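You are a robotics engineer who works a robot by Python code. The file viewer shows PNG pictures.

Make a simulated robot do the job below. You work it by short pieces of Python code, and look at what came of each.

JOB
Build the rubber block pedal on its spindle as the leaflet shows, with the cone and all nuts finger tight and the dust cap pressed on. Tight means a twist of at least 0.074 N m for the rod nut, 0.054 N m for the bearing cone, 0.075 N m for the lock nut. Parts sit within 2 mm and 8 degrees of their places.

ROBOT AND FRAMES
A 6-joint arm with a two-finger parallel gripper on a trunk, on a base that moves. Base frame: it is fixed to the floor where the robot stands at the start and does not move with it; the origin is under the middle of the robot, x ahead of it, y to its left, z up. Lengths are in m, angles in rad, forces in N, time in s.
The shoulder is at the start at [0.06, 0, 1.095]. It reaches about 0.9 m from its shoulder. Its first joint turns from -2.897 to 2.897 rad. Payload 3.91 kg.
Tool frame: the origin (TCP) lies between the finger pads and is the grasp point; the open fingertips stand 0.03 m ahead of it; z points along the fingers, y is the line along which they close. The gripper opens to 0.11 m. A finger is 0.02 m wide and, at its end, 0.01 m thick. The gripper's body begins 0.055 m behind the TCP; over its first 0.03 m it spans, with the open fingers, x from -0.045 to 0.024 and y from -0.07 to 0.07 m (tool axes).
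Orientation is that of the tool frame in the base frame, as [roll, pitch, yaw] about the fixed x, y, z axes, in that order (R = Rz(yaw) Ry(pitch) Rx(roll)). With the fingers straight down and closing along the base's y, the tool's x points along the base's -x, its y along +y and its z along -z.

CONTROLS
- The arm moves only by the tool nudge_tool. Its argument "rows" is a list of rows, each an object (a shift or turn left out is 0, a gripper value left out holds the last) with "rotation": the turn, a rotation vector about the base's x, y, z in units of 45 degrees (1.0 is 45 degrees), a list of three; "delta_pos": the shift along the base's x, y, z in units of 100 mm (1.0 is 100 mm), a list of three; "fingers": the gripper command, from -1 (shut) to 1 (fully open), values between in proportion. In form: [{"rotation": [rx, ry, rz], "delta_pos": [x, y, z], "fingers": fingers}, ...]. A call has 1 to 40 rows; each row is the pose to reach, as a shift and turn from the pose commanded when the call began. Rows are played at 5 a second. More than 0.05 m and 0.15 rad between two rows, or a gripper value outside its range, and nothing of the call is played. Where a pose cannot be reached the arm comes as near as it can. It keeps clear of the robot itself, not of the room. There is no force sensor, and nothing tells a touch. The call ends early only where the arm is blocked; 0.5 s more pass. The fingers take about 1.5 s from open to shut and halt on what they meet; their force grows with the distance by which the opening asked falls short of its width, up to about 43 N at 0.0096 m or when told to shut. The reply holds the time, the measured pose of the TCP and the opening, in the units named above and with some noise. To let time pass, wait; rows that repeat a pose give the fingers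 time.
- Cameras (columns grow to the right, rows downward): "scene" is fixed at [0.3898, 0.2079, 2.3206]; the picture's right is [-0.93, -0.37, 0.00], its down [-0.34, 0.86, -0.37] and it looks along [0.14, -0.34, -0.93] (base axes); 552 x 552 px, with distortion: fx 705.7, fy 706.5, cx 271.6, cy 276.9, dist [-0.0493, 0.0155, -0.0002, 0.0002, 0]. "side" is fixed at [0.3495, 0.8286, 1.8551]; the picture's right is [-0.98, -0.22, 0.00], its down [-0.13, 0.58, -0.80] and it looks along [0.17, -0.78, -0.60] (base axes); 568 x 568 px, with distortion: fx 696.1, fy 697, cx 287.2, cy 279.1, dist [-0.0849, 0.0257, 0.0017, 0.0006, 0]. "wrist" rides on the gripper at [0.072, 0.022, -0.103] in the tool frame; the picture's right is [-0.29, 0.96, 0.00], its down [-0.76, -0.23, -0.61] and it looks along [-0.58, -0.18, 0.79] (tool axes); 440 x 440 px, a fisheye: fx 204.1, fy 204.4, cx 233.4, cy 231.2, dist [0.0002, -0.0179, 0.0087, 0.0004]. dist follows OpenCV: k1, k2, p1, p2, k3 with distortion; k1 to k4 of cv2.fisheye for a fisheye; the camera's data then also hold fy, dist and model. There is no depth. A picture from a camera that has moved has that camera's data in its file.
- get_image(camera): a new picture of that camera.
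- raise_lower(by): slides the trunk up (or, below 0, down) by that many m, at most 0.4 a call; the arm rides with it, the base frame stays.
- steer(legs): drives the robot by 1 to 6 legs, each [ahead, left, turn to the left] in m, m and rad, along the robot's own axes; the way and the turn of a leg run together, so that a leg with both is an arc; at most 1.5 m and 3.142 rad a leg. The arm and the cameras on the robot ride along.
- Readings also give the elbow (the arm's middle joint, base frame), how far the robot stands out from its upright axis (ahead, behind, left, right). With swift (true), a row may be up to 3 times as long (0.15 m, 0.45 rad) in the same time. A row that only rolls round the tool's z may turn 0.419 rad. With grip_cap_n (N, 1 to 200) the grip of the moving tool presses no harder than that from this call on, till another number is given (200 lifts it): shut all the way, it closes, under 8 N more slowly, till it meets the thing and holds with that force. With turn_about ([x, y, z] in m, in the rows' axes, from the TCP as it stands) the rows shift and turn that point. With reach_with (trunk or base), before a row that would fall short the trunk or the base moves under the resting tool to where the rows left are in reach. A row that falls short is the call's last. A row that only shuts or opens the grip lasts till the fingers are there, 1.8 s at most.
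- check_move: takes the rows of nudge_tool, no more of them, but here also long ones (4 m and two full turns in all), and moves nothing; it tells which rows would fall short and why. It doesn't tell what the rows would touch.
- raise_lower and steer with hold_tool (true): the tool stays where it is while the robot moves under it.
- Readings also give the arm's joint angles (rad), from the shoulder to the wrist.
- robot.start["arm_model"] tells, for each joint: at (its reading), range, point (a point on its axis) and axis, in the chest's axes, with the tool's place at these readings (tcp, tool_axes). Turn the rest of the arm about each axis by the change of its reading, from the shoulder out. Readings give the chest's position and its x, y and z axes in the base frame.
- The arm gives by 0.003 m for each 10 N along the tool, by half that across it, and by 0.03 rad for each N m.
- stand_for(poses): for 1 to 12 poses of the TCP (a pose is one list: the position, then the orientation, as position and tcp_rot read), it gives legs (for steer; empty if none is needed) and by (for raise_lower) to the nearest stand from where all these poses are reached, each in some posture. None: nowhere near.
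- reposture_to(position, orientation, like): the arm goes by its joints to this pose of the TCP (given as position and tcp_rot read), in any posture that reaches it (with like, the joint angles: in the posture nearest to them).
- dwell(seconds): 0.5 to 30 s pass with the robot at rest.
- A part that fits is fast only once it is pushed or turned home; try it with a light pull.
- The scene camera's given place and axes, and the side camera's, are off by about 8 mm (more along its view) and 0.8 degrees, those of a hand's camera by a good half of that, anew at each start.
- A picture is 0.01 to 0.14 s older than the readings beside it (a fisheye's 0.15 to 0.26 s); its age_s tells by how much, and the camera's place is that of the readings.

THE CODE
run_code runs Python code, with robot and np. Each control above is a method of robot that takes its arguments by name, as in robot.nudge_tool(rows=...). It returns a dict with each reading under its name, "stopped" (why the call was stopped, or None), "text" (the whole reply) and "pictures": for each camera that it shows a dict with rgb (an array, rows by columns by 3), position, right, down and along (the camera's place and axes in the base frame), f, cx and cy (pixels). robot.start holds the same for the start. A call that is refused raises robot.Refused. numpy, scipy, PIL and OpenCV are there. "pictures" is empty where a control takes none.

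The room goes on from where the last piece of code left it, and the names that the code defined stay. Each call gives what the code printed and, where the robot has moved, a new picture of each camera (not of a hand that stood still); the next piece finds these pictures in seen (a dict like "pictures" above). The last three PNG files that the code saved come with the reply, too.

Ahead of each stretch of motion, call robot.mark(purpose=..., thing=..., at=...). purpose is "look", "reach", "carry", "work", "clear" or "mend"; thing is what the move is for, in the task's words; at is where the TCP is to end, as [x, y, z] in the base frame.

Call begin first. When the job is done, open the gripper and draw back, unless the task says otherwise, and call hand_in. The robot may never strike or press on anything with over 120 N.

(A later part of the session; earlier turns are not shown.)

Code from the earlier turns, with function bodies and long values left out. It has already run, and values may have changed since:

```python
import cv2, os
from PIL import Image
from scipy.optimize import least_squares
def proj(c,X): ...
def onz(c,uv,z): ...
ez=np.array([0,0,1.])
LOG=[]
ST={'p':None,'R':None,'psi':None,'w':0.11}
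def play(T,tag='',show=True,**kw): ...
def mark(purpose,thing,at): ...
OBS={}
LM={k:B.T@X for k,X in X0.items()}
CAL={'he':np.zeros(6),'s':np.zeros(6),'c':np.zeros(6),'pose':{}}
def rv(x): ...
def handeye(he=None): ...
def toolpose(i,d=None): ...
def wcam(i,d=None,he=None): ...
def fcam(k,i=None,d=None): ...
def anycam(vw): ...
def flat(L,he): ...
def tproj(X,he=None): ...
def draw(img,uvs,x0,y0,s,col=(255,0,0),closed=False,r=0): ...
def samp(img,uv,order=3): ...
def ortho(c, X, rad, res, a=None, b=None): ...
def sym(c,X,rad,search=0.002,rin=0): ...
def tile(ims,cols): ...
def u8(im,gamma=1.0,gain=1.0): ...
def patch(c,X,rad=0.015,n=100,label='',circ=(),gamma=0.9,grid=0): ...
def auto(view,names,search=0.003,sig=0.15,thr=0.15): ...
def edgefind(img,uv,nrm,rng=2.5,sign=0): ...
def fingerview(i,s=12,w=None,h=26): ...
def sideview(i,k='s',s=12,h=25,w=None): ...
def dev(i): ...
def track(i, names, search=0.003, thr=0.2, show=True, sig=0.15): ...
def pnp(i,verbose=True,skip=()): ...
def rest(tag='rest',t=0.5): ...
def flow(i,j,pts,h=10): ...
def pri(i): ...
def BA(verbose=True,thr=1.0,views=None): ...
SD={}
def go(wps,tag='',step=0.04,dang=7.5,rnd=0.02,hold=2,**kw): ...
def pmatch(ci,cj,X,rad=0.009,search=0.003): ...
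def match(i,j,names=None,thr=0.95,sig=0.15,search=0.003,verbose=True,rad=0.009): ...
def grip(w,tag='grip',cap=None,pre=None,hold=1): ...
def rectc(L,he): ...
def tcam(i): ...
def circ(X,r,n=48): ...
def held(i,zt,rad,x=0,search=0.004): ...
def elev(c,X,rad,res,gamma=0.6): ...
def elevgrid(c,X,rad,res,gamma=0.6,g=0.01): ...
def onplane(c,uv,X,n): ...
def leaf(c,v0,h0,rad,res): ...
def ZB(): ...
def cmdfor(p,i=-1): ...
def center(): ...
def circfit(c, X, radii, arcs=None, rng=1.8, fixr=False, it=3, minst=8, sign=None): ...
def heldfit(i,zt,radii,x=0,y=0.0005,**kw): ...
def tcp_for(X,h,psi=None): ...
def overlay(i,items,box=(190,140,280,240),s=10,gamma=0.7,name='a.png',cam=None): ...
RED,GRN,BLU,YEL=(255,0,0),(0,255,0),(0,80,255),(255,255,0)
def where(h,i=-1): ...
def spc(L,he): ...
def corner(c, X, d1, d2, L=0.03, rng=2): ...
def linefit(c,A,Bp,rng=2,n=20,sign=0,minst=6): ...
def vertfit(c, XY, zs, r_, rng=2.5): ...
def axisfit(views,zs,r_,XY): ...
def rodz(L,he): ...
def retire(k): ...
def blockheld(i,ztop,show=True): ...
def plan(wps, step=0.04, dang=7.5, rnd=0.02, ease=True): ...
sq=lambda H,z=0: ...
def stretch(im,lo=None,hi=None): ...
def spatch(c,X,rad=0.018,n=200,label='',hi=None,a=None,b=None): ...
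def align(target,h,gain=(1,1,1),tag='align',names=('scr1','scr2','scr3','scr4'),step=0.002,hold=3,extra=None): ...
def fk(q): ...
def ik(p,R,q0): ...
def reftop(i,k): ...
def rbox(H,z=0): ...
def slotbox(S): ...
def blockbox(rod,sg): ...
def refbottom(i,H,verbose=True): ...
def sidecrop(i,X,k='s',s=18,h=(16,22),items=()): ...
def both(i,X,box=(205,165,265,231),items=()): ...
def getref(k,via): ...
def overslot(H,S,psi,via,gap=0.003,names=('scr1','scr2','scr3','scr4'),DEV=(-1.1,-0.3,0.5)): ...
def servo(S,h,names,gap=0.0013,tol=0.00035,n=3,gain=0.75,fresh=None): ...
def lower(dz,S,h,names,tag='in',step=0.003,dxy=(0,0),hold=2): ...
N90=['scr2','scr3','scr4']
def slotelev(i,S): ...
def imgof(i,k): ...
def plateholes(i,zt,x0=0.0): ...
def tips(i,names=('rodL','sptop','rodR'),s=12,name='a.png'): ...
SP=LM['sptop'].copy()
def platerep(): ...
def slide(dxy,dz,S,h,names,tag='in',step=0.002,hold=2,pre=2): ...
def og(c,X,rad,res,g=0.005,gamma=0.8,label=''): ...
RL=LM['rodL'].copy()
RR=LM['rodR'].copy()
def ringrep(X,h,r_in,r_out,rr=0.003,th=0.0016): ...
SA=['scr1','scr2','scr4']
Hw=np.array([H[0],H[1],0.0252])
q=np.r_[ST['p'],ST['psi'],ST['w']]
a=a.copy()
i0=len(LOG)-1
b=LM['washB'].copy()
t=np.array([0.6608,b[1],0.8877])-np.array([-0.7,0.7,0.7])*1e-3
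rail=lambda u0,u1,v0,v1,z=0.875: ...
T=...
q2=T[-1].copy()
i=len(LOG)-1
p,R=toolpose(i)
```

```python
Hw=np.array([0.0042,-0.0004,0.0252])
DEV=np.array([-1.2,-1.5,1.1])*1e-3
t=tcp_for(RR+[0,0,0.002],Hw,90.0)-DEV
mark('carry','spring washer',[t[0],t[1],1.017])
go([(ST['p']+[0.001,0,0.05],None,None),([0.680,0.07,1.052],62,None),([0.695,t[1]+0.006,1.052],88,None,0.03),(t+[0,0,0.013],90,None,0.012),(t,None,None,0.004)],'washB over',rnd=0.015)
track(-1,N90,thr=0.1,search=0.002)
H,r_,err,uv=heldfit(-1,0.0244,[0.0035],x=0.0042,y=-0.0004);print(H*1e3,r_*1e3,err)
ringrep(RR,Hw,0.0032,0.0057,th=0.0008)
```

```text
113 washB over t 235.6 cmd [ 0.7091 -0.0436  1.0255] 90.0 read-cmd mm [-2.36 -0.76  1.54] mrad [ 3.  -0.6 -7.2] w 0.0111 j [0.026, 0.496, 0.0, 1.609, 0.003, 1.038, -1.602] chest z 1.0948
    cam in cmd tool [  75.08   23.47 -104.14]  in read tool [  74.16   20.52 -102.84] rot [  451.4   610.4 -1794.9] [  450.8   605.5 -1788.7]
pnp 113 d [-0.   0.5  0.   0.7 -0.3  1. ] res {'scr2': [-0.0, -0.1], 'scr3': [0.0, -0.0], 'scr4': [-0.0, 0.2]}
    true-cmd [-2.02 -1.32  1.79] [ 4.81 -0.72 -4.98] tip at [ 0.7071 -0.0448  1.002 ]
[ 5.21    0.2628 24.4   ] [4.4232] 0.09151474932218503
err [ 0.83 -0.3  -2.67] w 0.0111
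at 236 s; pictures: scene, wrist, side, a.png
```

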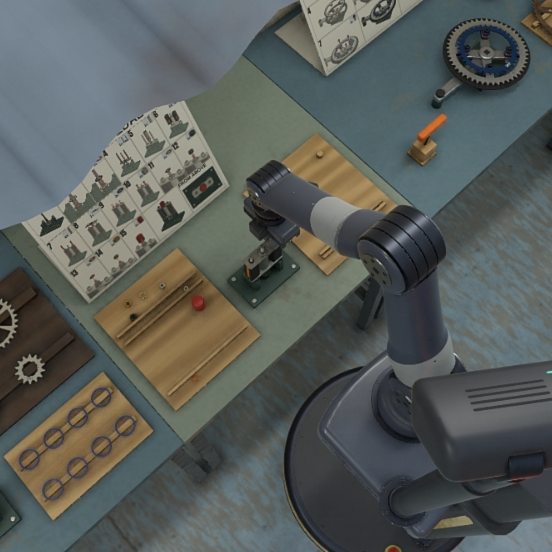

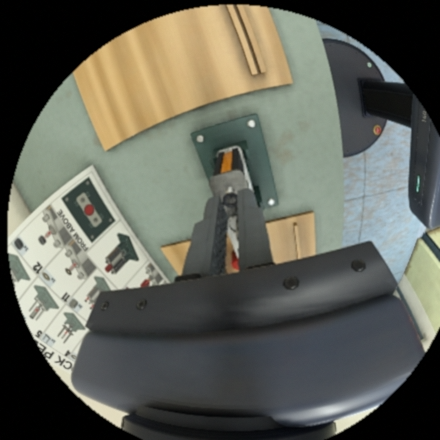

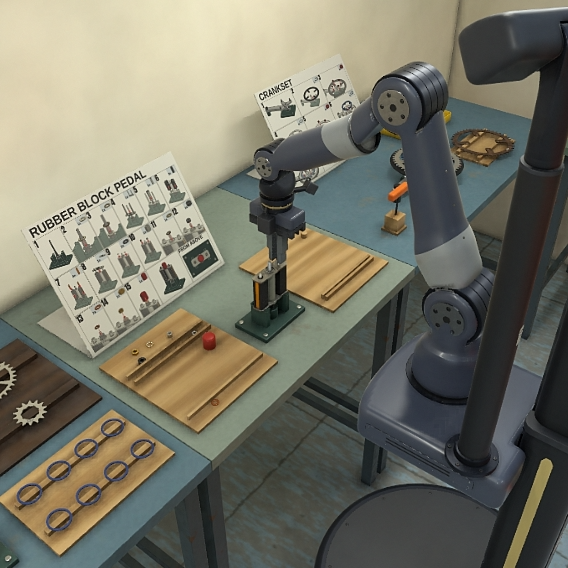

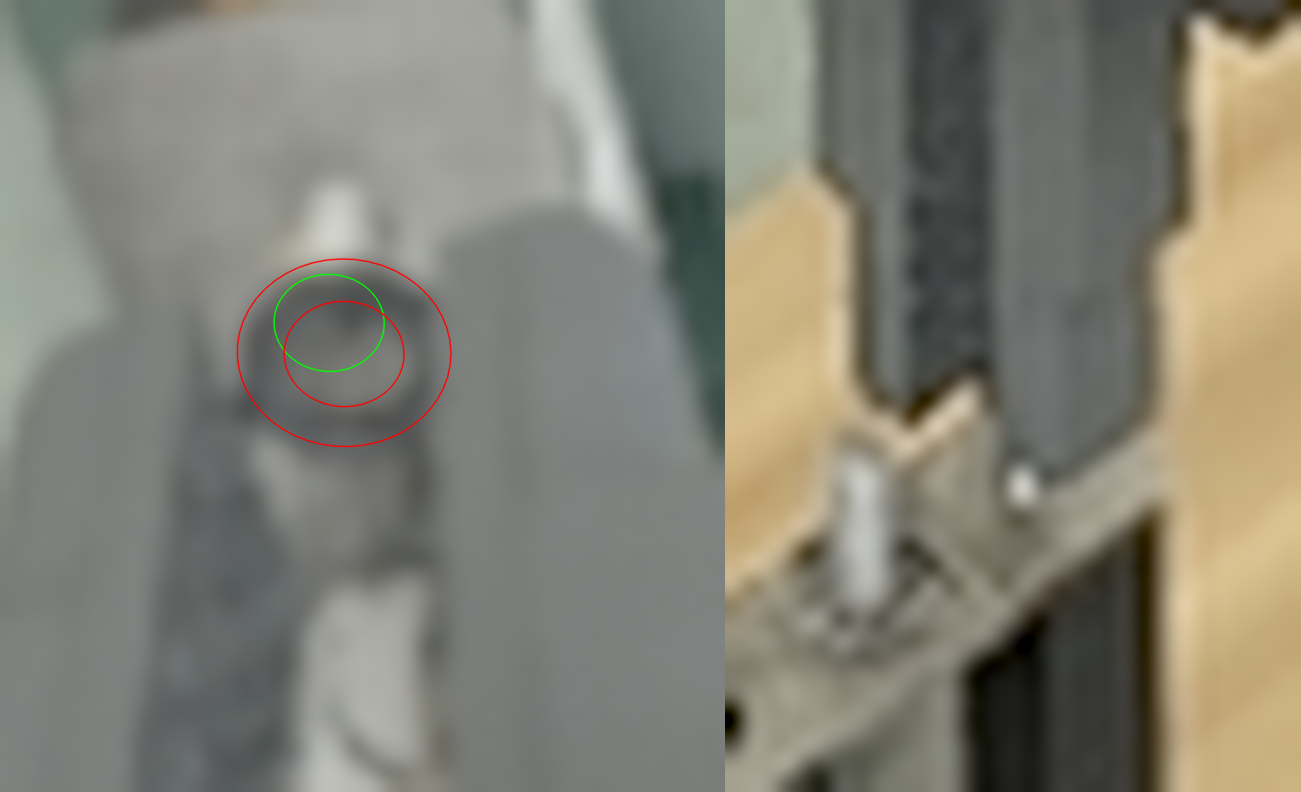

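```python
H,r_,err,uv=heldfit(-1,0.0244,[0.0059],x=0.0038,y=-0.0004,arcs=[[(-60,35),(150,225)]],minst=4);print(H*1e3,r_*1e3,err)
Hw=np.array([0.0038,-0.0004,0.0252])
e=RR-where(Hw);print(e*1e3)
got=lower(0.0012,RR,Hw,N90,dxy=(0.5*e[0],-0.0008),step=0.002,hold=3)
H,r_,err,uv=heldfit(-1,0.0244,[0.0059],x=0.0038,y=-0.0004,arcs=[[(-60,35),(150,225)]],minst=4);print(H*1e3,r_*1e3,err)
ringrep(RR,Hw,0.0032,0.0057,th=0.0008)
```

```text
[ 3.4167 -0.4459 24.4   ] [6.1061] 0.09997811312145027
[ 0.8243 -0.7025 -2.6674]
pnp 114 d [-0.1  0.6  0.4  1.4  0.3  0.9] res {'scr2': [0.1, 0.0], 'scr3': [0.0, -0.0], 'scr4': [-0.1, 0.1]}
    true-cmd [-2.   -1.44  0.3 ] [ 5.75  0.37 -5.15] tip at [ 0.7076 -0.0457  0.9994]
  lowered 2.69 of 1.2 err [0.4123 0.1938 0.0256]
[ 3.4762 -0.517  24.4   ] [6.1758] 0.10122174907515681
err [0.41 0.19 0.03] w 0.0111
at 237 s; pictures: scene, wrist, side, a.png
```

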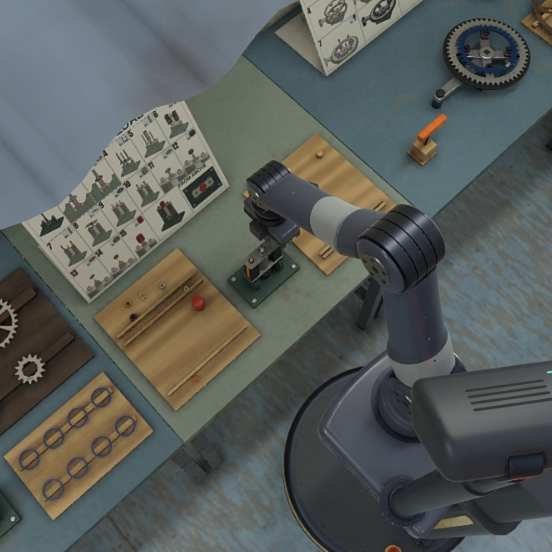

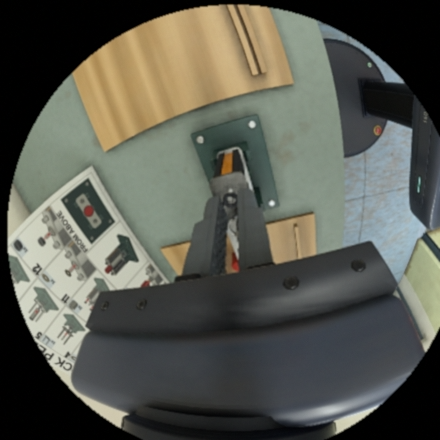

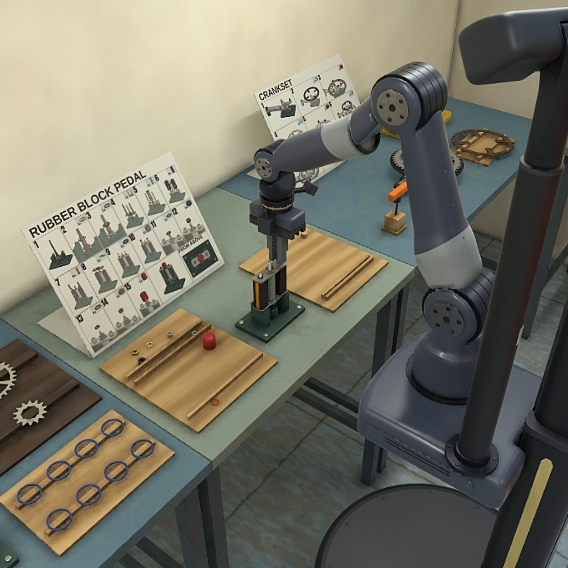

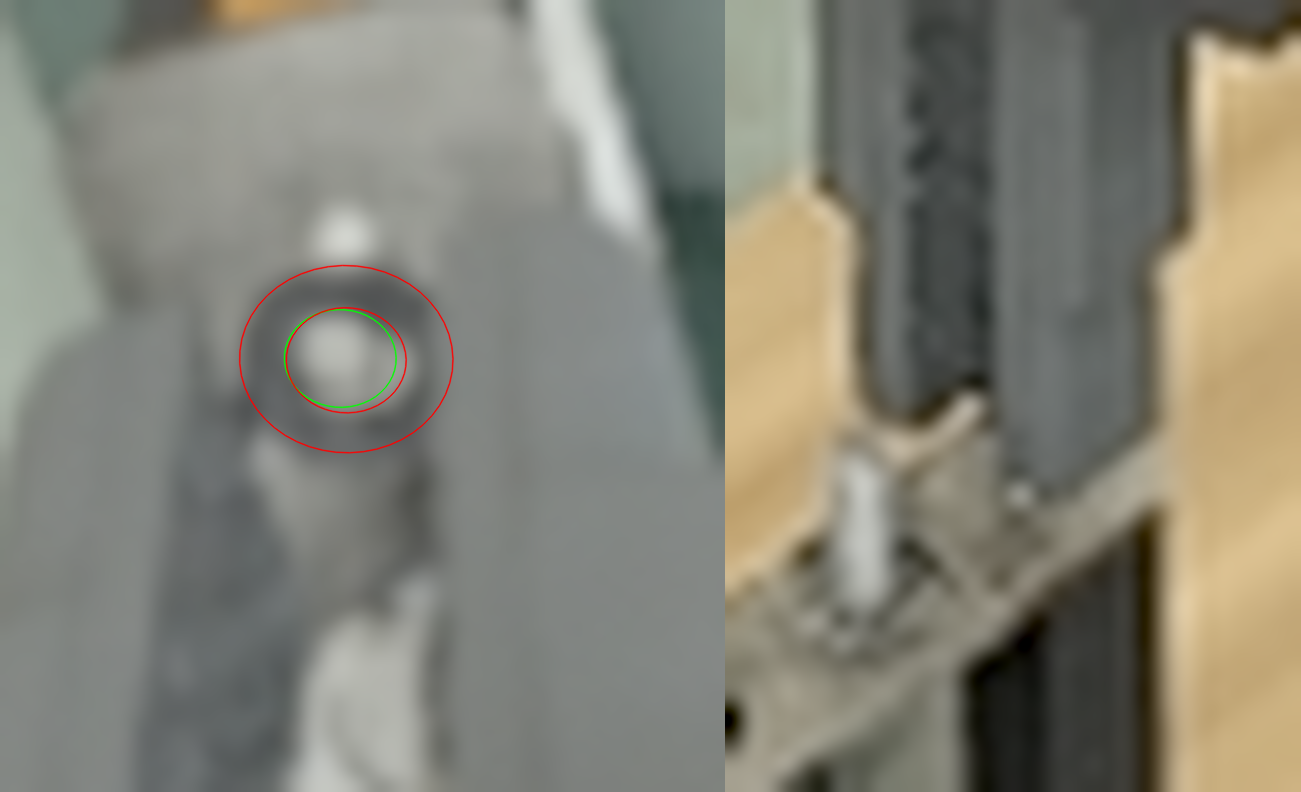

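```python
Hw=np.array([0.0035,-0.00045,0.0252])
got=slide([0.0001,-0.0001],0.004,RR,Hw,N90,pre=0)
ringrep(RR,Hw,0.0032,0.0057,th=0.0008)
```

```text
pnp 115 d [-0.2 -0.3  0.1 -0.8  0.3  1. ] res {'scr2': [0.0, 0.0], 'scr3': [0.0, -0.1], 'scr4': [-0.0, 0.1]}
    true-cmd [-2.03 -1.39  0.19] [ 3.46  0.06 -4.29] tip at [ 0.7076 -0.0458  0.9952]
  lowered 4.1 of 4.0 err [0.28 0.01 4.13]
err [0.28 0.01 4.13] w 0.0111
at 238 s; pictures: scene, wrist, side, a.png
```

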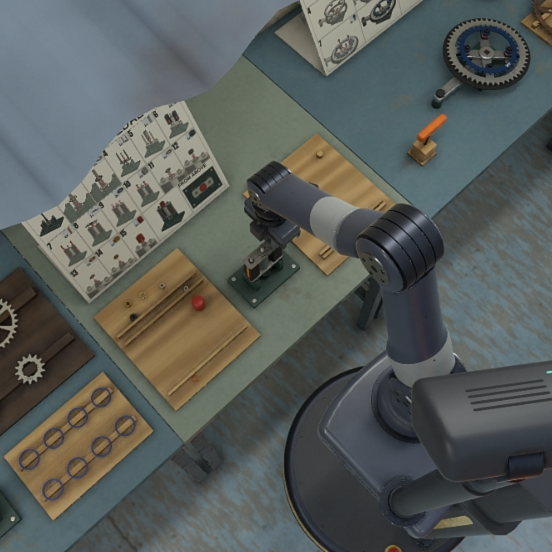

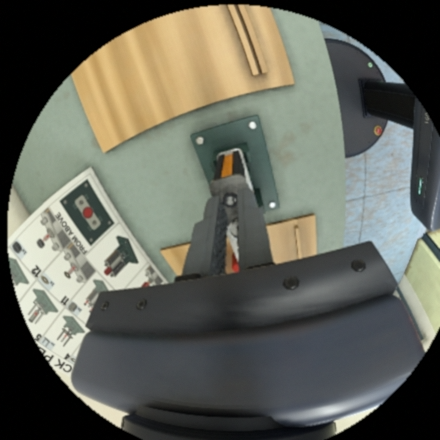

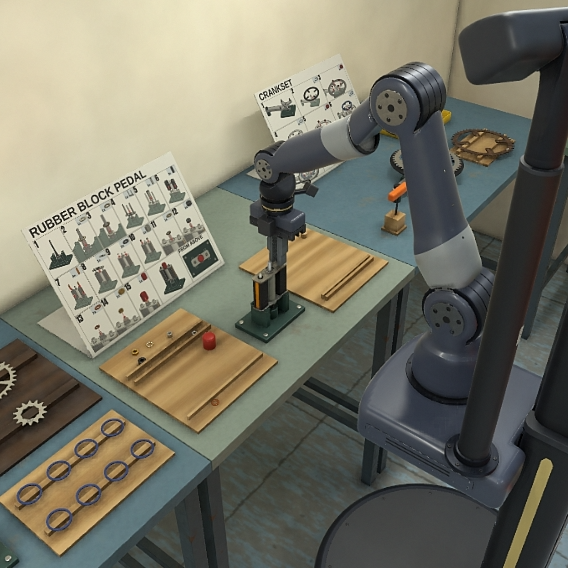

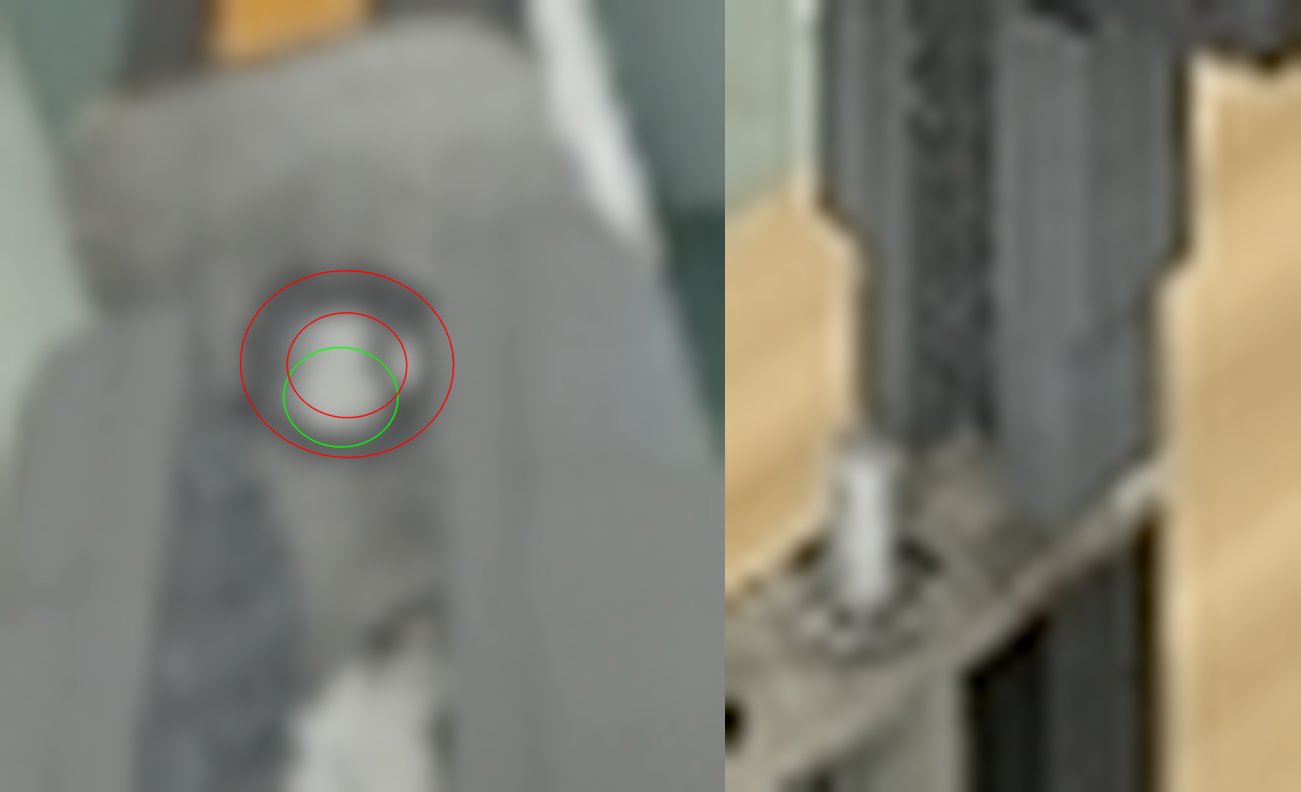

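```python
def hexpts(X,af,ang):
    a=np.radians(ang+30+60*np.arange(6));return np.array(X)+af/np.sqrt(3)*np.stack([np.cos(a),np.sin(a),0*a],1)
def hexfit(c,X,af,ang,sides=range(6),rng=1.5,it=3,minst=6):
    # ang: direction (deg from +u) of one flat's normal
    x=np.r_[X[0],X[1],af,ang];z=X[2]
    for _ in range(it):
        Q=[];K=[]
        for k in sides:
            a=np.radians(x[3]+60*k);n=np.array([np.cos(a),np.sin(a),0]);d=np.cross(ez,n)
            P=np.r_[x[:2],z]+n*x[2]/2+np.linspace(-0.3,0.3,5)[:,None]*x[2]/np.sqrt(3)*d
            uv=proj(c,P);tg=proj(c,P+1e-4*d)-uv;nr=np.stack([tg[:,1],-tg[:,0]],1);nr/=np.linalg.norm(nr,axis=1,keepdims=True)
            q,st=edgefind(c['rgb'],uv,nr,rng,0);ok=st>minst
            if ok.sum():Q.append(np.atleast_2d(onz(c,q[ok],z))[:,:2]);K+=[k]*ok.sum()
        Q=np.vstack(Q);K=np.array(K)
        def f(y):
            a=np.radians(y[3]+60*K);return np.r_[((Q[:,0]-y[0])*np.cos(a)+(Q[:,1]-y[1])*np.sin(a)-y[2]/2)/1.5e-4,(y[2]-af)/5e-4]
        s=least_squares(f,x,loss='cauchy',x_scale=[1e-4,1e-4,1e-4,1]);x=s.x
    return x,np.median(np.abs(s.fun))*.15
def hpatch(c,X,af,ang,rad=0.011,n=130,label='',gamma=0.8):
    res=rad/n;im=u8(ortho(c,X,rad,res),gamma);P=hexpts(X,af,ang)
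    pts=np.stack([n-(P[:,1]-X[1])/res,n-(P[:,0]-X[0])/res],1)
    cv2.polylines(im,[np.round(pts*16).astype(np.int32)],True,RED,1,cv2.LINE_AA,4);cv2.putText(im,label,(3,14),0,0.45,BLU,1,cv2.LINE_AA);return im
ims=[]
for k,af,vs in (('nutA',0.010,(11,12,13,94,105,93)),('nutB',0.010,(11,12,13,105,93,84)),('lock',0.013,(3,4,11,13,94,95))):
    for i in vs:
        try:
            x,err=hexfit(wcam(i),LM[k],af,0);print(k,i,np.round(x[:3]*1e3,2),round(x[3],1),round(err,2))
            ims.append(hpatch(wcam(i),np.r_[x[:2],LM[k][2]],x[2],x[3],label=f'{k} {i}'))
        except Exception as ex: print(k,i,ex);ims.append(np.zeros((261,261,3),np.uint8))
Image.fromarray(tile(ims,6)).save('a.png')
```

```text
nutA 11 [839.13 164.34  10.  ] 1.3 0.07
nutA 12 [838.97 164.29   9.92] 0.7 0.06
nutA 13 [839.06 164.34   9.87] 2.6 0.04
nutA 94 [838.2  166.19   8.24] 4.8 0.08
nutA 105 [838.9  164.55   9.78] 1.7 0.05
nutA 93 [838.75 164.62   9.91] -10.4 0.13
nutB 11 [797.47 131.3   10.36] -4.2 0.09
nutB 12 [797.55 131.41  10.26] -3.9 0.04
nutB 13 [797.55 131.33  10.36] -3.3 0.11
nutB 105 [797.45 131.23  10.13] -0.9 0.05
nutB 93 [797.19 131.47  10.64] -3.6 0.08
nutB 84 [797.41 131.48  10.62] -0.4 0.07
lock 3 [859.11 246.94  12.55] 3.1 0.06
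lock 4 [858.85 246.71  12.87] 0.9 0.06
lock 11 [859.62 246.69  12.65] 2.4 0.04
lock 13 [859.52 246.71  12.72] 2.8 0.06
lock 94 [859.39 246.94  13.51] 1.8 0.05
lock 95 [858.62 247.13  12.64] 1.5 0.03
at 238 s; pictures: a.png
```

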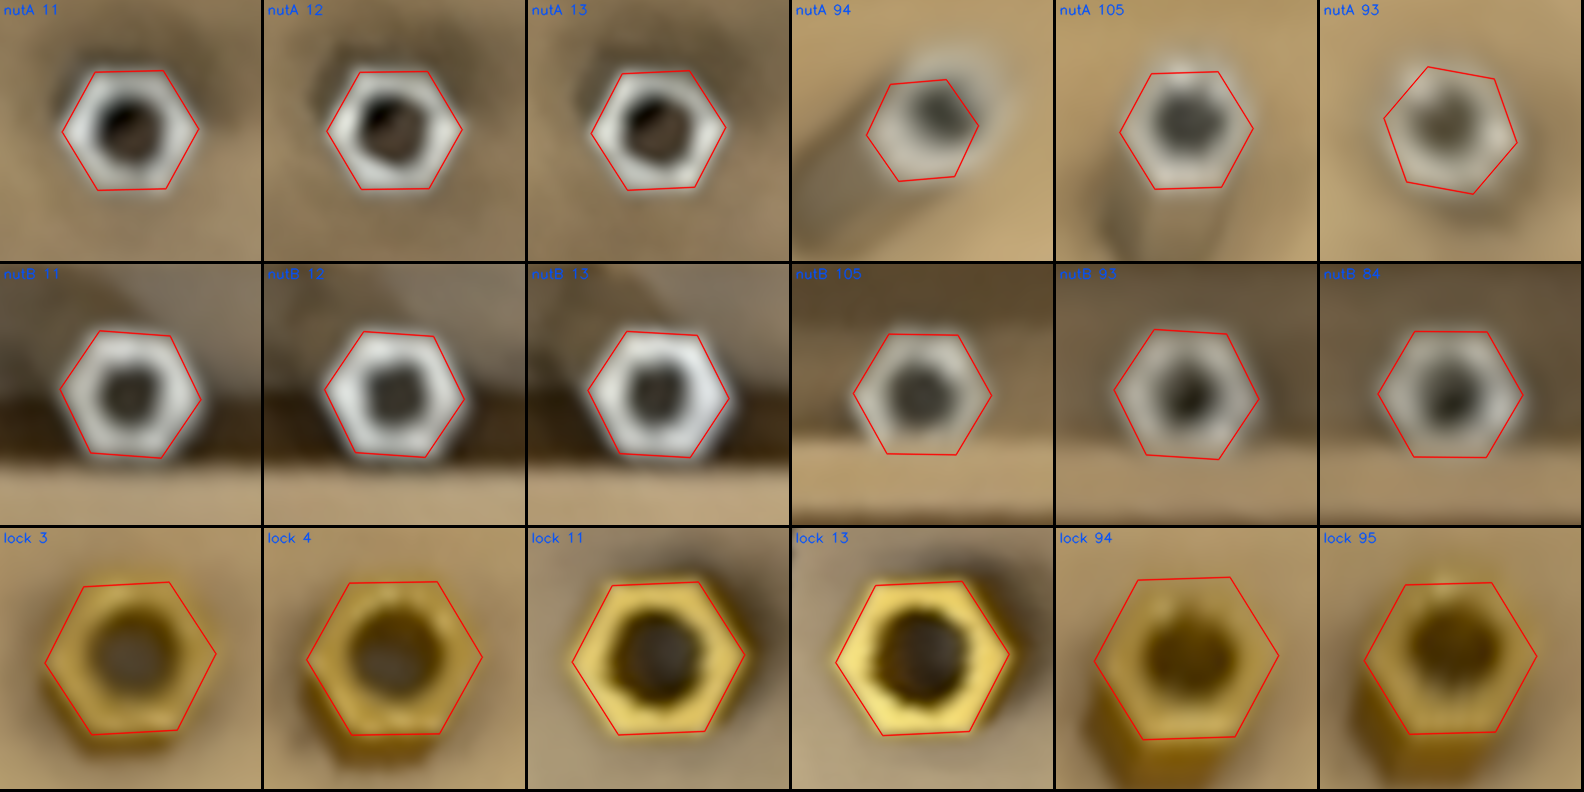

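```python
q=np.r_[ST['p'],ST['psi'],ST['w']];T=[]
for dz in (0.0018,0.0036):
    a=q.copy();a[:3]+=[0.0001,0.0,-dz];T.append(a)
a=a.copy();a[4]=0.018;T+=[a,a,a]
e=play(np.array(T),'washB release')
track(-1,N90,thr=0.1,search=0.0015);i0=len(LOG)-1
b=LM['nutA'].copy();t=np.array([b[0],b[1],0.8917])-np.array([-0.7,0.5,0.7])*1e-3
mark('reach','rod nut',[b[0],b[1],0.892])
go([(ST['p']+[0,0,0.035],None,None),([0.755,0.01,1.05],None,None),([t[0],t[1],0.955],91.5,0.018),(t+[0,0,0.022],None,None,0.02),(t+[0,0,0.009],None,None,0.004)],'nutA hover',rnd=0.02,hold=2)
i=len(LOG)-1
ims=track(-1,['nutA','nutB','scr1','scr2','scr3','scr4'],thr=0.1,search=0.003)
p,R=toolpose(i);print('nut in hand',R.T@(LM['nutA']-p)*1e3)
overlay(i,[('w',hexpts(LM['nutA'],0.010,1.5),GRN)],box=(190,160,280,240),s=10)
Image.fromarray(np.hstack([sidecrop(i,SP-[0,0,0.02],h=(34,30),s=11),overlay(i0,[('w',circ(np.r_[RR[:2],0.992],0.0057),GRN)],box=(200,165,266,231),s=10,name=None)])).save('b.png')
```

```text
116 washB release t 239.1 cmd [ 0.7098 -0.0445  1.0167] 90.0 read-cmd mm [-2.44 -0.27 -1.56] mrad [ 1.   1.6 -7.2] w 0.0183 j [0.026, 0.511, 0.0, 1.621, 0.003, 1.009, -1.6] chest z 1.0948
    cam in cmd tool [  72.54   25.07 -102.04]  in read tool [  72.33   22.27 -103.64] rot [  451.8   607.8 -1795.5] [  451.4   606.2 -1788.2]
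pnp 116 d [ 0.2  0.3  0.6  1.5 -0.3 -0.1] res {'scr2': [-0.0, 0.2], 'scr3': [0.0, -0.2], 'scr4': [0.0, 0.1]}
    true-cmd [-2.82 -0.13 -0.37] [ 3.97  1.35 -5.89] tip at [ 0.7069 -0.0445  0.9911]
117 nutA hover t 243.6 cmd [0.8397 0.1639 0.9   ] 91.5 read-cmd mm [-2.46 -1.03  1.1 ] mrad [-2.1  3.5 -6.3] w 0.0183 j [-0.346, 1.068, 0.0, 1.007, 0.0, 1.07, -1.253] chest z 1.0945
    cam in cmd tool [  73.43   25.11 -103.7 ]  in read tool [  72.81   22.53 -102.37] rot [  449.6   601.3 -1797.8] [  450.4   603.8 -1790.2]
pnp 117 d [ 1.3  0.5  0.   0.2 -0.3  0.1] res {'nutB': [-0.0, 0.0]}
    true-cmd [-1.83 -0.96  1.06] [-1.39  4.03 -5.46] tip at [0.8378 0.1629 0.8759]
nut in hand [-1.4742 -1.2789 28.4155]
at 244 s; pictures: scene, wrist, side, a.png, b.png
```

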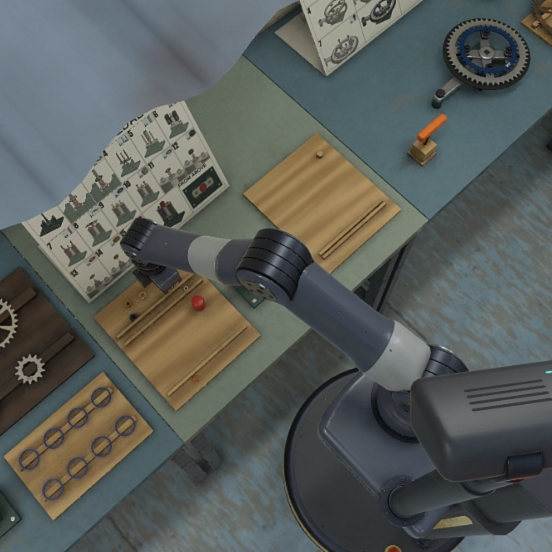

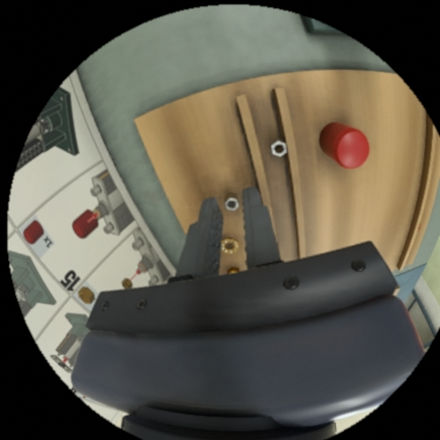

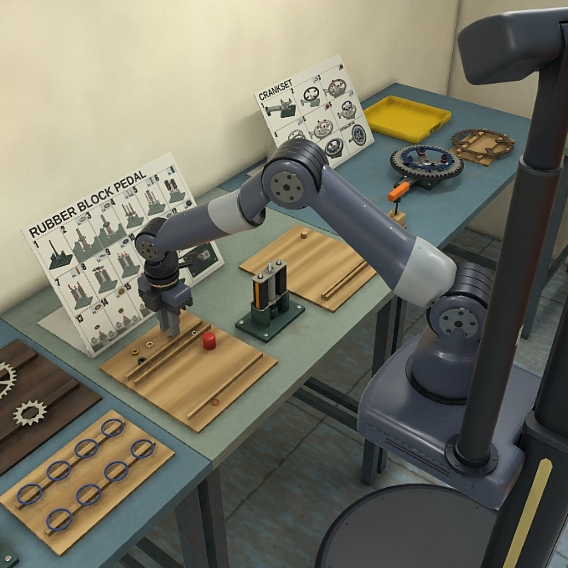

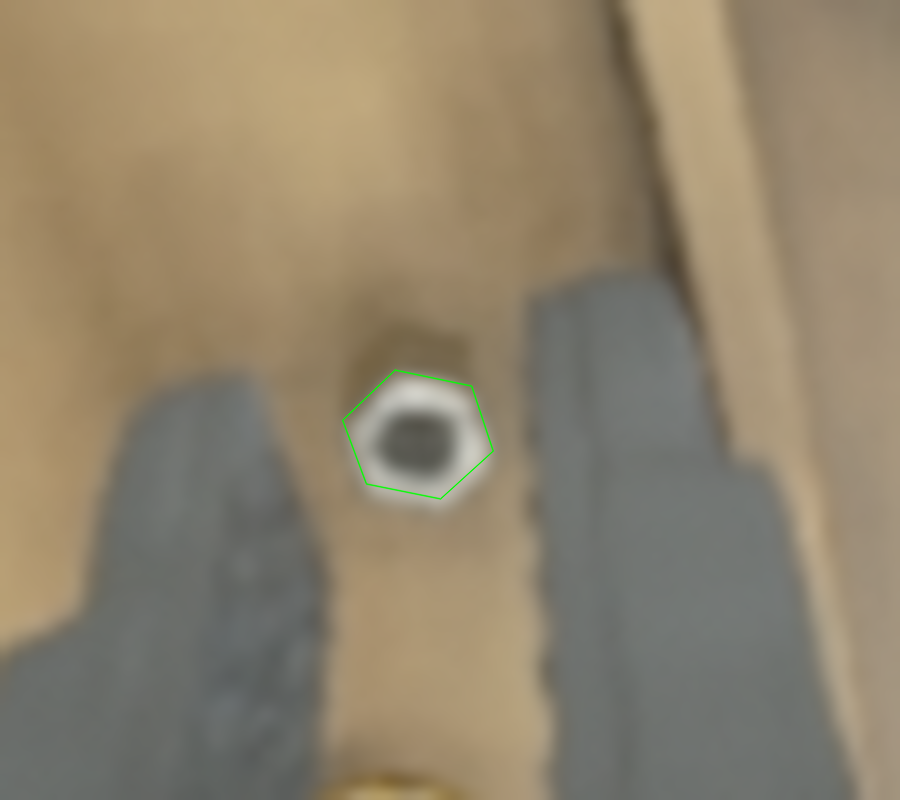

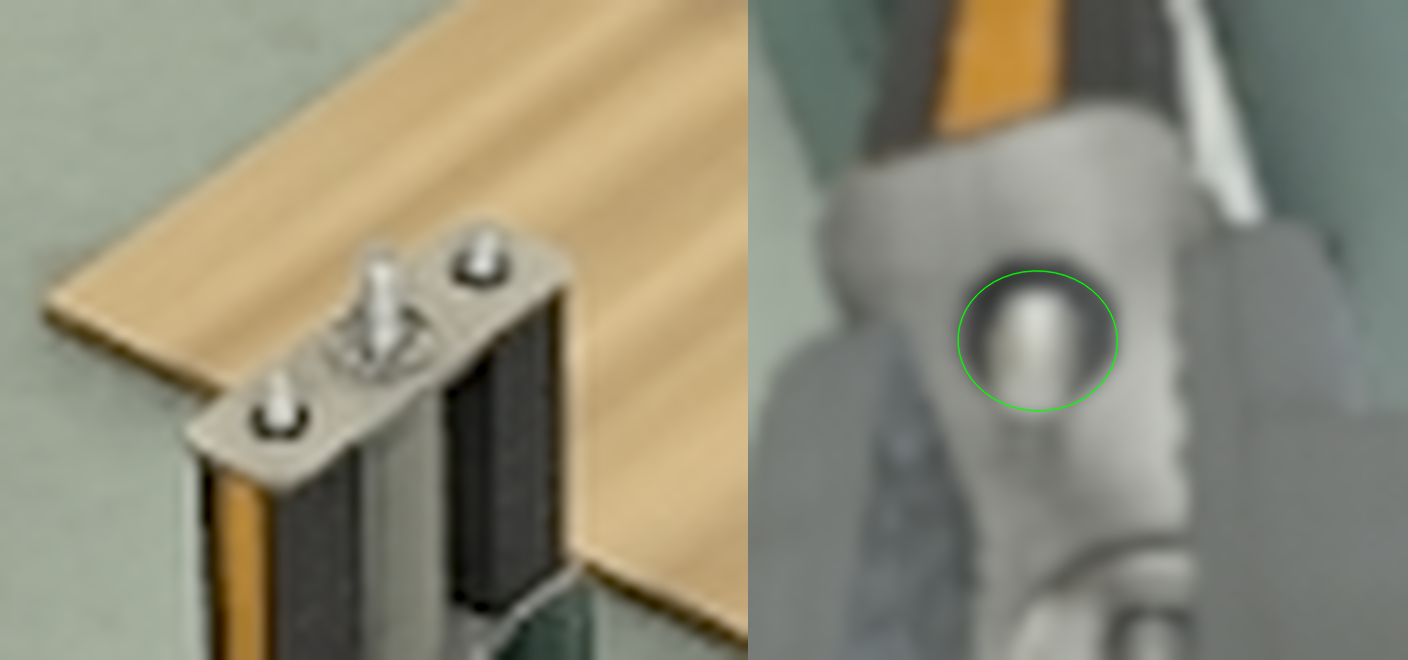

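```python
for i in (11,12,13,105,106,117,93,84):
    for k in ('nutA','nutB'):
        c=wcam(i);X,f=sym(c,LM[k],0.0042,0.0015)
        print(i,k,np.round((X-LM[k])*1e3,2),round(f,3),end=' | ')
        if f<0.12: OBS[(i,k)]=(proj(c,X)[0],0.15)
    print()
OBS.pop((94,'nutA'),None);OBS.pop((95,'nutA'),None)
try: match(105,117,['b1c1','b1c4'],thr=0.8,rad=0.009)
except Exception as ex: print(ex)
keep={k:LM[k].copy() for k in ('rodL','rodR','sptop','scr1','scr2','scr3','scr4')}
BA(verbose=False)
print('he',np.round(CAL['he']*1e3,2))
for k in keep: print(k,np.round((LM[k]-keep[k])*1e3,2))
for k in ('nutA','nutB','lock','cone','smallret','tab','cap'):print(k,np.round(LM[k],4),np.round(SD[k]*1e3,2))
p,R=toolpose(117);print('nut in hand',R.T@(LM['nutA']-p)*1e3,dev(117))
c=wcam(117)
Image.fromarray(np.hstack([og(c,np.array([0.803,0.122,z]),(0.045,0.022),0.00012,label=f'117 z{z}') for z in (0.863,0.875)])).save('a.png')
```

```text
11 nutA [ 0.04 -0.04  0.  ] 0.037 | 11 nutB [-0.16  0.02  0.  ] 0.052 | 
12 nutA [0.02 0.01 0.  ] 0.047 | 12 nutB [-0.08 -0.16  0.  ] 0.021 | 
13 nutA [0.05 0.01 0.  ] 0.041 | 13 nutB [0.02 0.06 0.  ] 0.031 | 
105 nutA [ 0.46 -0.01  0.  ] 0.021 | 105 nutB [-0.33  0.05  0.  ] 0.072 | 
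106 nutA [ 0.56 -0.01  0.  ] 0.05 | 106 nutB [-0.41  0.06  0.  ] 0.065 | 
117 nutA [0.36 0.73 0.  ] 0.077 | 117 nutB [-0.09 -0.03  0.  ] 0.016 | 
93 nutA [0.29 0.51 0.  ] 0.128 | 93 nutB [-0.44 -0.03  0.  ] 0.042 | 
84 nutA [0.6  0.44 0.  ] 0.078 | 84 nutB [-0.37  0.12  0.  ] 0.055 | 
pnp 117 d [ 1.3 -0.   0.5 -3.9 -1.6  0.8] res {'nutB': [-0.1, 0.8], 'nutA': [0.4, -0.5], 'b1c1': [-0.4, -0.0]}
    true-cmd [-1.88 -1.47  1.52] [-5.5   2.81 -4.78] tip at [0.8378 0.1623 0.8763]
    low {}
he [-2.19  0.95 -2.21  0.04  0.42  9.62]
rodL [ 0.11 -0.12  0.13]
rodR [ 0.14 -0.05  0.11]
sptop [ 0.09 -0.05  0.13]
scr1 [ 0.22 -0.09  0.01]
scr2 [ 0.19 -0.07  0.24]
scr3 [0.05 0.09 0.18]
scr4 [ 0.07 -0.1  -0.06]
nutA [0.8392 0.1643 0.8733] [0.15 0.15 0.22]
nutB [0.7972 0.131  0.8732] [0.14 0.14 0.21]
lock [0.8596 0.2464 0.87  ] [0.19 0.18 0.25]
cone [0.8268 0.2568 0.8725] [0.23 0.19 0.32]
smallret [0.8543 0.2095 0.8658] [0.2  0.19 0.33]
tab [0.6345 0.2477 0.8649] [0.33 0.42 0.76]
cap [0.7516 0.1346 0.8887] [0.31 0.23 0.34]
nut in hand [-2.1035 -1.6645 28.0479] (array([-2.0204, -1.6143,  1.3194]), array([-2.0867,  3.8847, -5.4272]))
at 244 s; pictures: a.png
```

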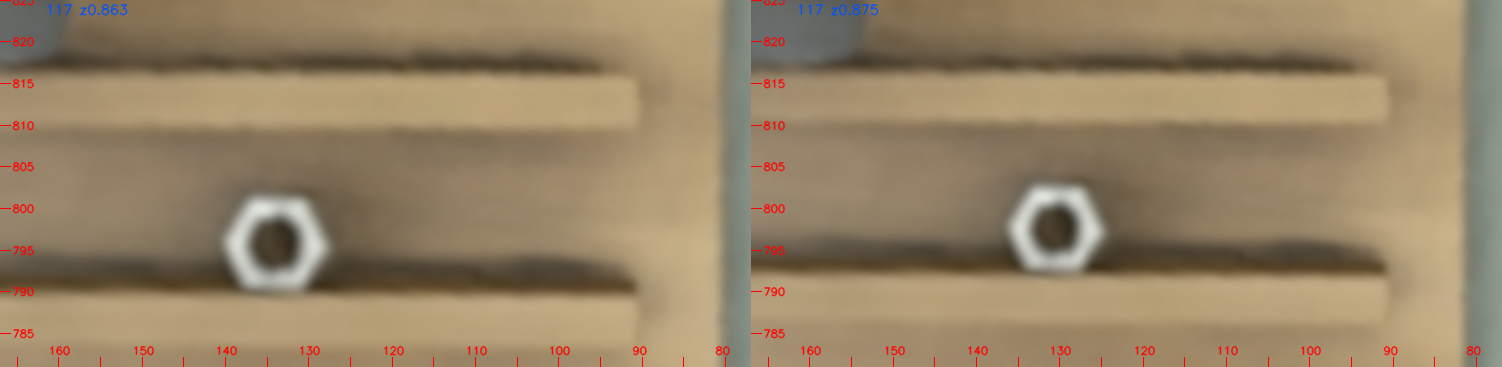

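```python
SP=LM['sptop'].copy();RL=LM['rodL'].copy();RR=LM['rodR'].copy()
go([(ST['p']+[0.0010,0.0014,-0.0088],None,None)],'nutA down',step=0.003,hold=3)
i=len(LOG)-1
ims=track(-1,['nutA','nutB'],thr=0.15,search=0.002)
p,R=toolpose(i);print('nut in hand',R.T@(LM['nutA']-p)*1e3)
overlay(i,[('w',hexpts(LM['nutA'],0.010,1.5),GRN)],box=(205,180,260,235),s=14)
```

```text
118 nutA down t 245.3 cmd [0.8407 0.1653 0.8912] 91.5 read-cmd mm [-0.85  0.01  0.9 ] mrad [-2.1  5.5 -6.3] w 0.0183 j [-0.347, 1.089, 0.0, 0.997, 0.0, 1.059, -1.251] chest z 1.0945
    cam in cmd tool [  73.41   22.72 -102.2 ]  in read tool [  73.79   21.97 -101.03] rot [  448.2   601.9 -1796.1] [  447.6   606.2 -1787.8]
pnp 118 d [-0.7 -0.4  1.  -0.3  0.5 -1.5] res {'nutA': [-0.2, 0.0], 'nutB': [0.2, -0.0]}
    true-cmd [-1.87 -1.32  1.16] [-2.24  5.   -6.48] tip at [0.8388 0.1639 0.8672]
nut in hand [-0.423  -0.462  19.0937]
at 245 s; pictures: scene, wrist, side, a.png
```

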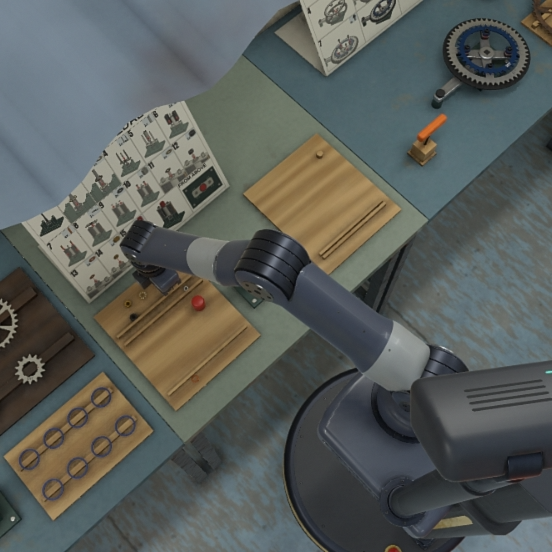

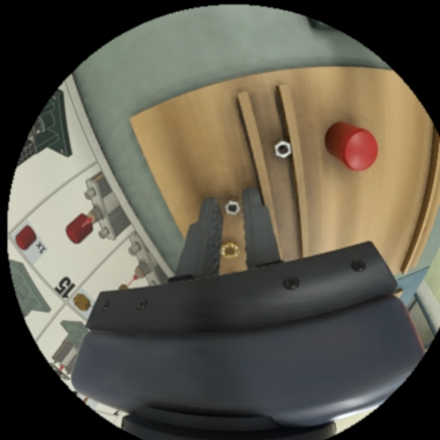

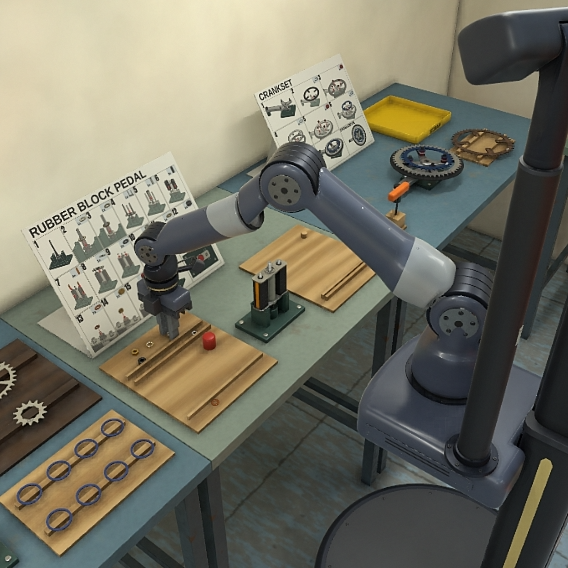

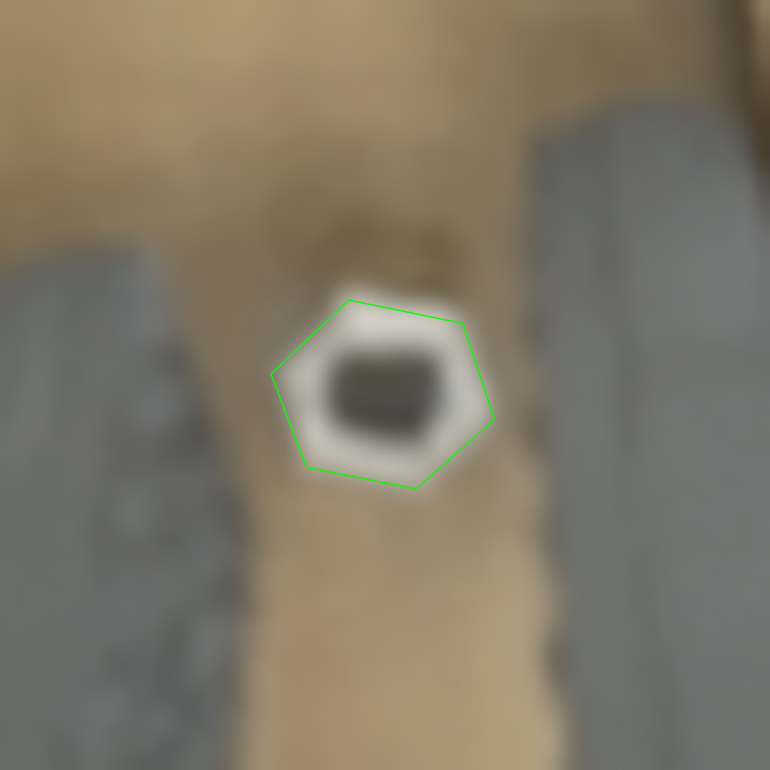

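```python
e=grip(0.0,'nutA grip',cap=25,hold=2);i=len(LOG)-1
retire('nutA')
track(-1,['nutB'],thr=0.15,search=0.002)
def nuthand(i,zt,af=0.010,x=0,y=0,ang=30,sides=range(6),rh=0.0042,verbose=True):
    tc=tcam(i%len(LOG));X,f=sym(tc,[x,-y,-zt],rh,0.0015)
    try: xx,err=hexfit(tc,X,af,ang,sides=sides)
    except Exception: xx,err=np.r_[X[:2],af,ang],9
    if verbose:print('hole',np.round([X[0]*1e3,-X[1]*1e3],2),round(f,3),'hex',np.round([xx[0]*1e3,-xx[1]*1e3,xx[2]*1e3,xx[3]],2),round(err,2))
    return np.array([X[0],-X[1],zt]),xx
p,R=toolpose(i);zt=(R.T@(LM['nutA']-p))[2];print(zt)
Hn,xx=nuthand(i,zt,x=-0.0004,y=-0.0004)
Hnb=Hn+[0,0,0.010]
DEV=np.array([-1.3,-1.5,1.0])*1e-3
t=tcp_for(RL+[0,0,0.002],Hnb,150.0)-DEV
mark('carry','rod nut',[t[0],t[1],1.024])
go([(ST['p']+[0,0,0.05],None,None),([0.765,0.045,1.05],132,None),(t+[0,0,0.014],150,None,0.016),(t,None,None,0.004)],'nutA over',rnd=0.02)
ims=track(-1,['scr1','scr2','scr3','scr4','nutB'],thr=0.1,search=0.002)
nuthand(-1,zt,x=Hn[0],y=Hn[1])
def nutrep(X,H,ht=0.010,af=0.010,rr=0.003,ang=30):
    print('err',np.round((X-where(H+[0,0,ht]))*1e3,2),'w',LOG[-1]['width'])
    hp=hexpts(H,af,ang)
    both(-1,X,box=(205,173,259,232),items=[('w',circ(X,rr),GRN),('w',circ(X-[0,0,0.007],0.0057),GRN),('t',hp,RED),('t',hp+[0,0,ht],BLU)])
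nutrep(RL,Hn)
```

```text
119 nutA grip t 246.7 cmd [0.8407 0.1653 0.8912] 91.5 read-cmd mm [-0.73 -0.48  0.7 ] mrad [-0.1  3.6 -3.3] w 0.0093 j [-0.347, 1.089, 0.0, 0.998, 0.002, 1.056, -1.257] chest z 1.0945
    cam in cmd tool [  72.85   23.95 -102.3 ]  in read tool [  72.47   23.33 -101.52] rot [  452.6   604.7 -1794.3] [  450.9   606.8 -1789.8]
pnp 119 d [-0.3 -0.8 -0.1 -0.1 -0.   0.3] res {'nutB': [0.0, -0.0]}
    true-cmd [-2.04 -1.46  0.13] [ 1.28  3.57 -2.59] tip at [0.8386 0.1639 0.8661]
0.01806491837609508
hole [0.1  0.47] 0.365 hex [ 0.19  0.29 10.22 33.69] 0.07
120 nutA over t 250.8 cmd [0.7098 0.014  1.0284] 150.0 read-cmd mm [-1.55 -1.59  1.01] mrad [-4.5  1.4 -2.4] w 0.0093 j [-0.112, 0.496, 0.0, 1.597, -0.003, 1.049, -2.51] chest z 1.0951
    cam in cmd tool [  71.15   23.43 -103.91]  in read tool [  71.85   21.58 -102.73] rot [  449.9   604.4 -1795.2] [  448.3   608.4 -1791.1]
pnp 120 d [-0.3 -0.1  0.2 -0.3  0.7  0.4] res {'scr1': [0.0, 0.1], 'scr4': [0.0, -0.1]}
    true-cmd [-1.98 -1.72  1.37] [-3.4   2.51 -2.47] tip at [0.7078 0.0122 1.0046]
hole [0.1  0.36] 0.509 hex [ 0.1   2.66 12.29  5.66] 0.1
err [ 0.75  0.31 -2.37] w 0.0093
at 251 s; pictures: scene, wrist, side, a.png
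```

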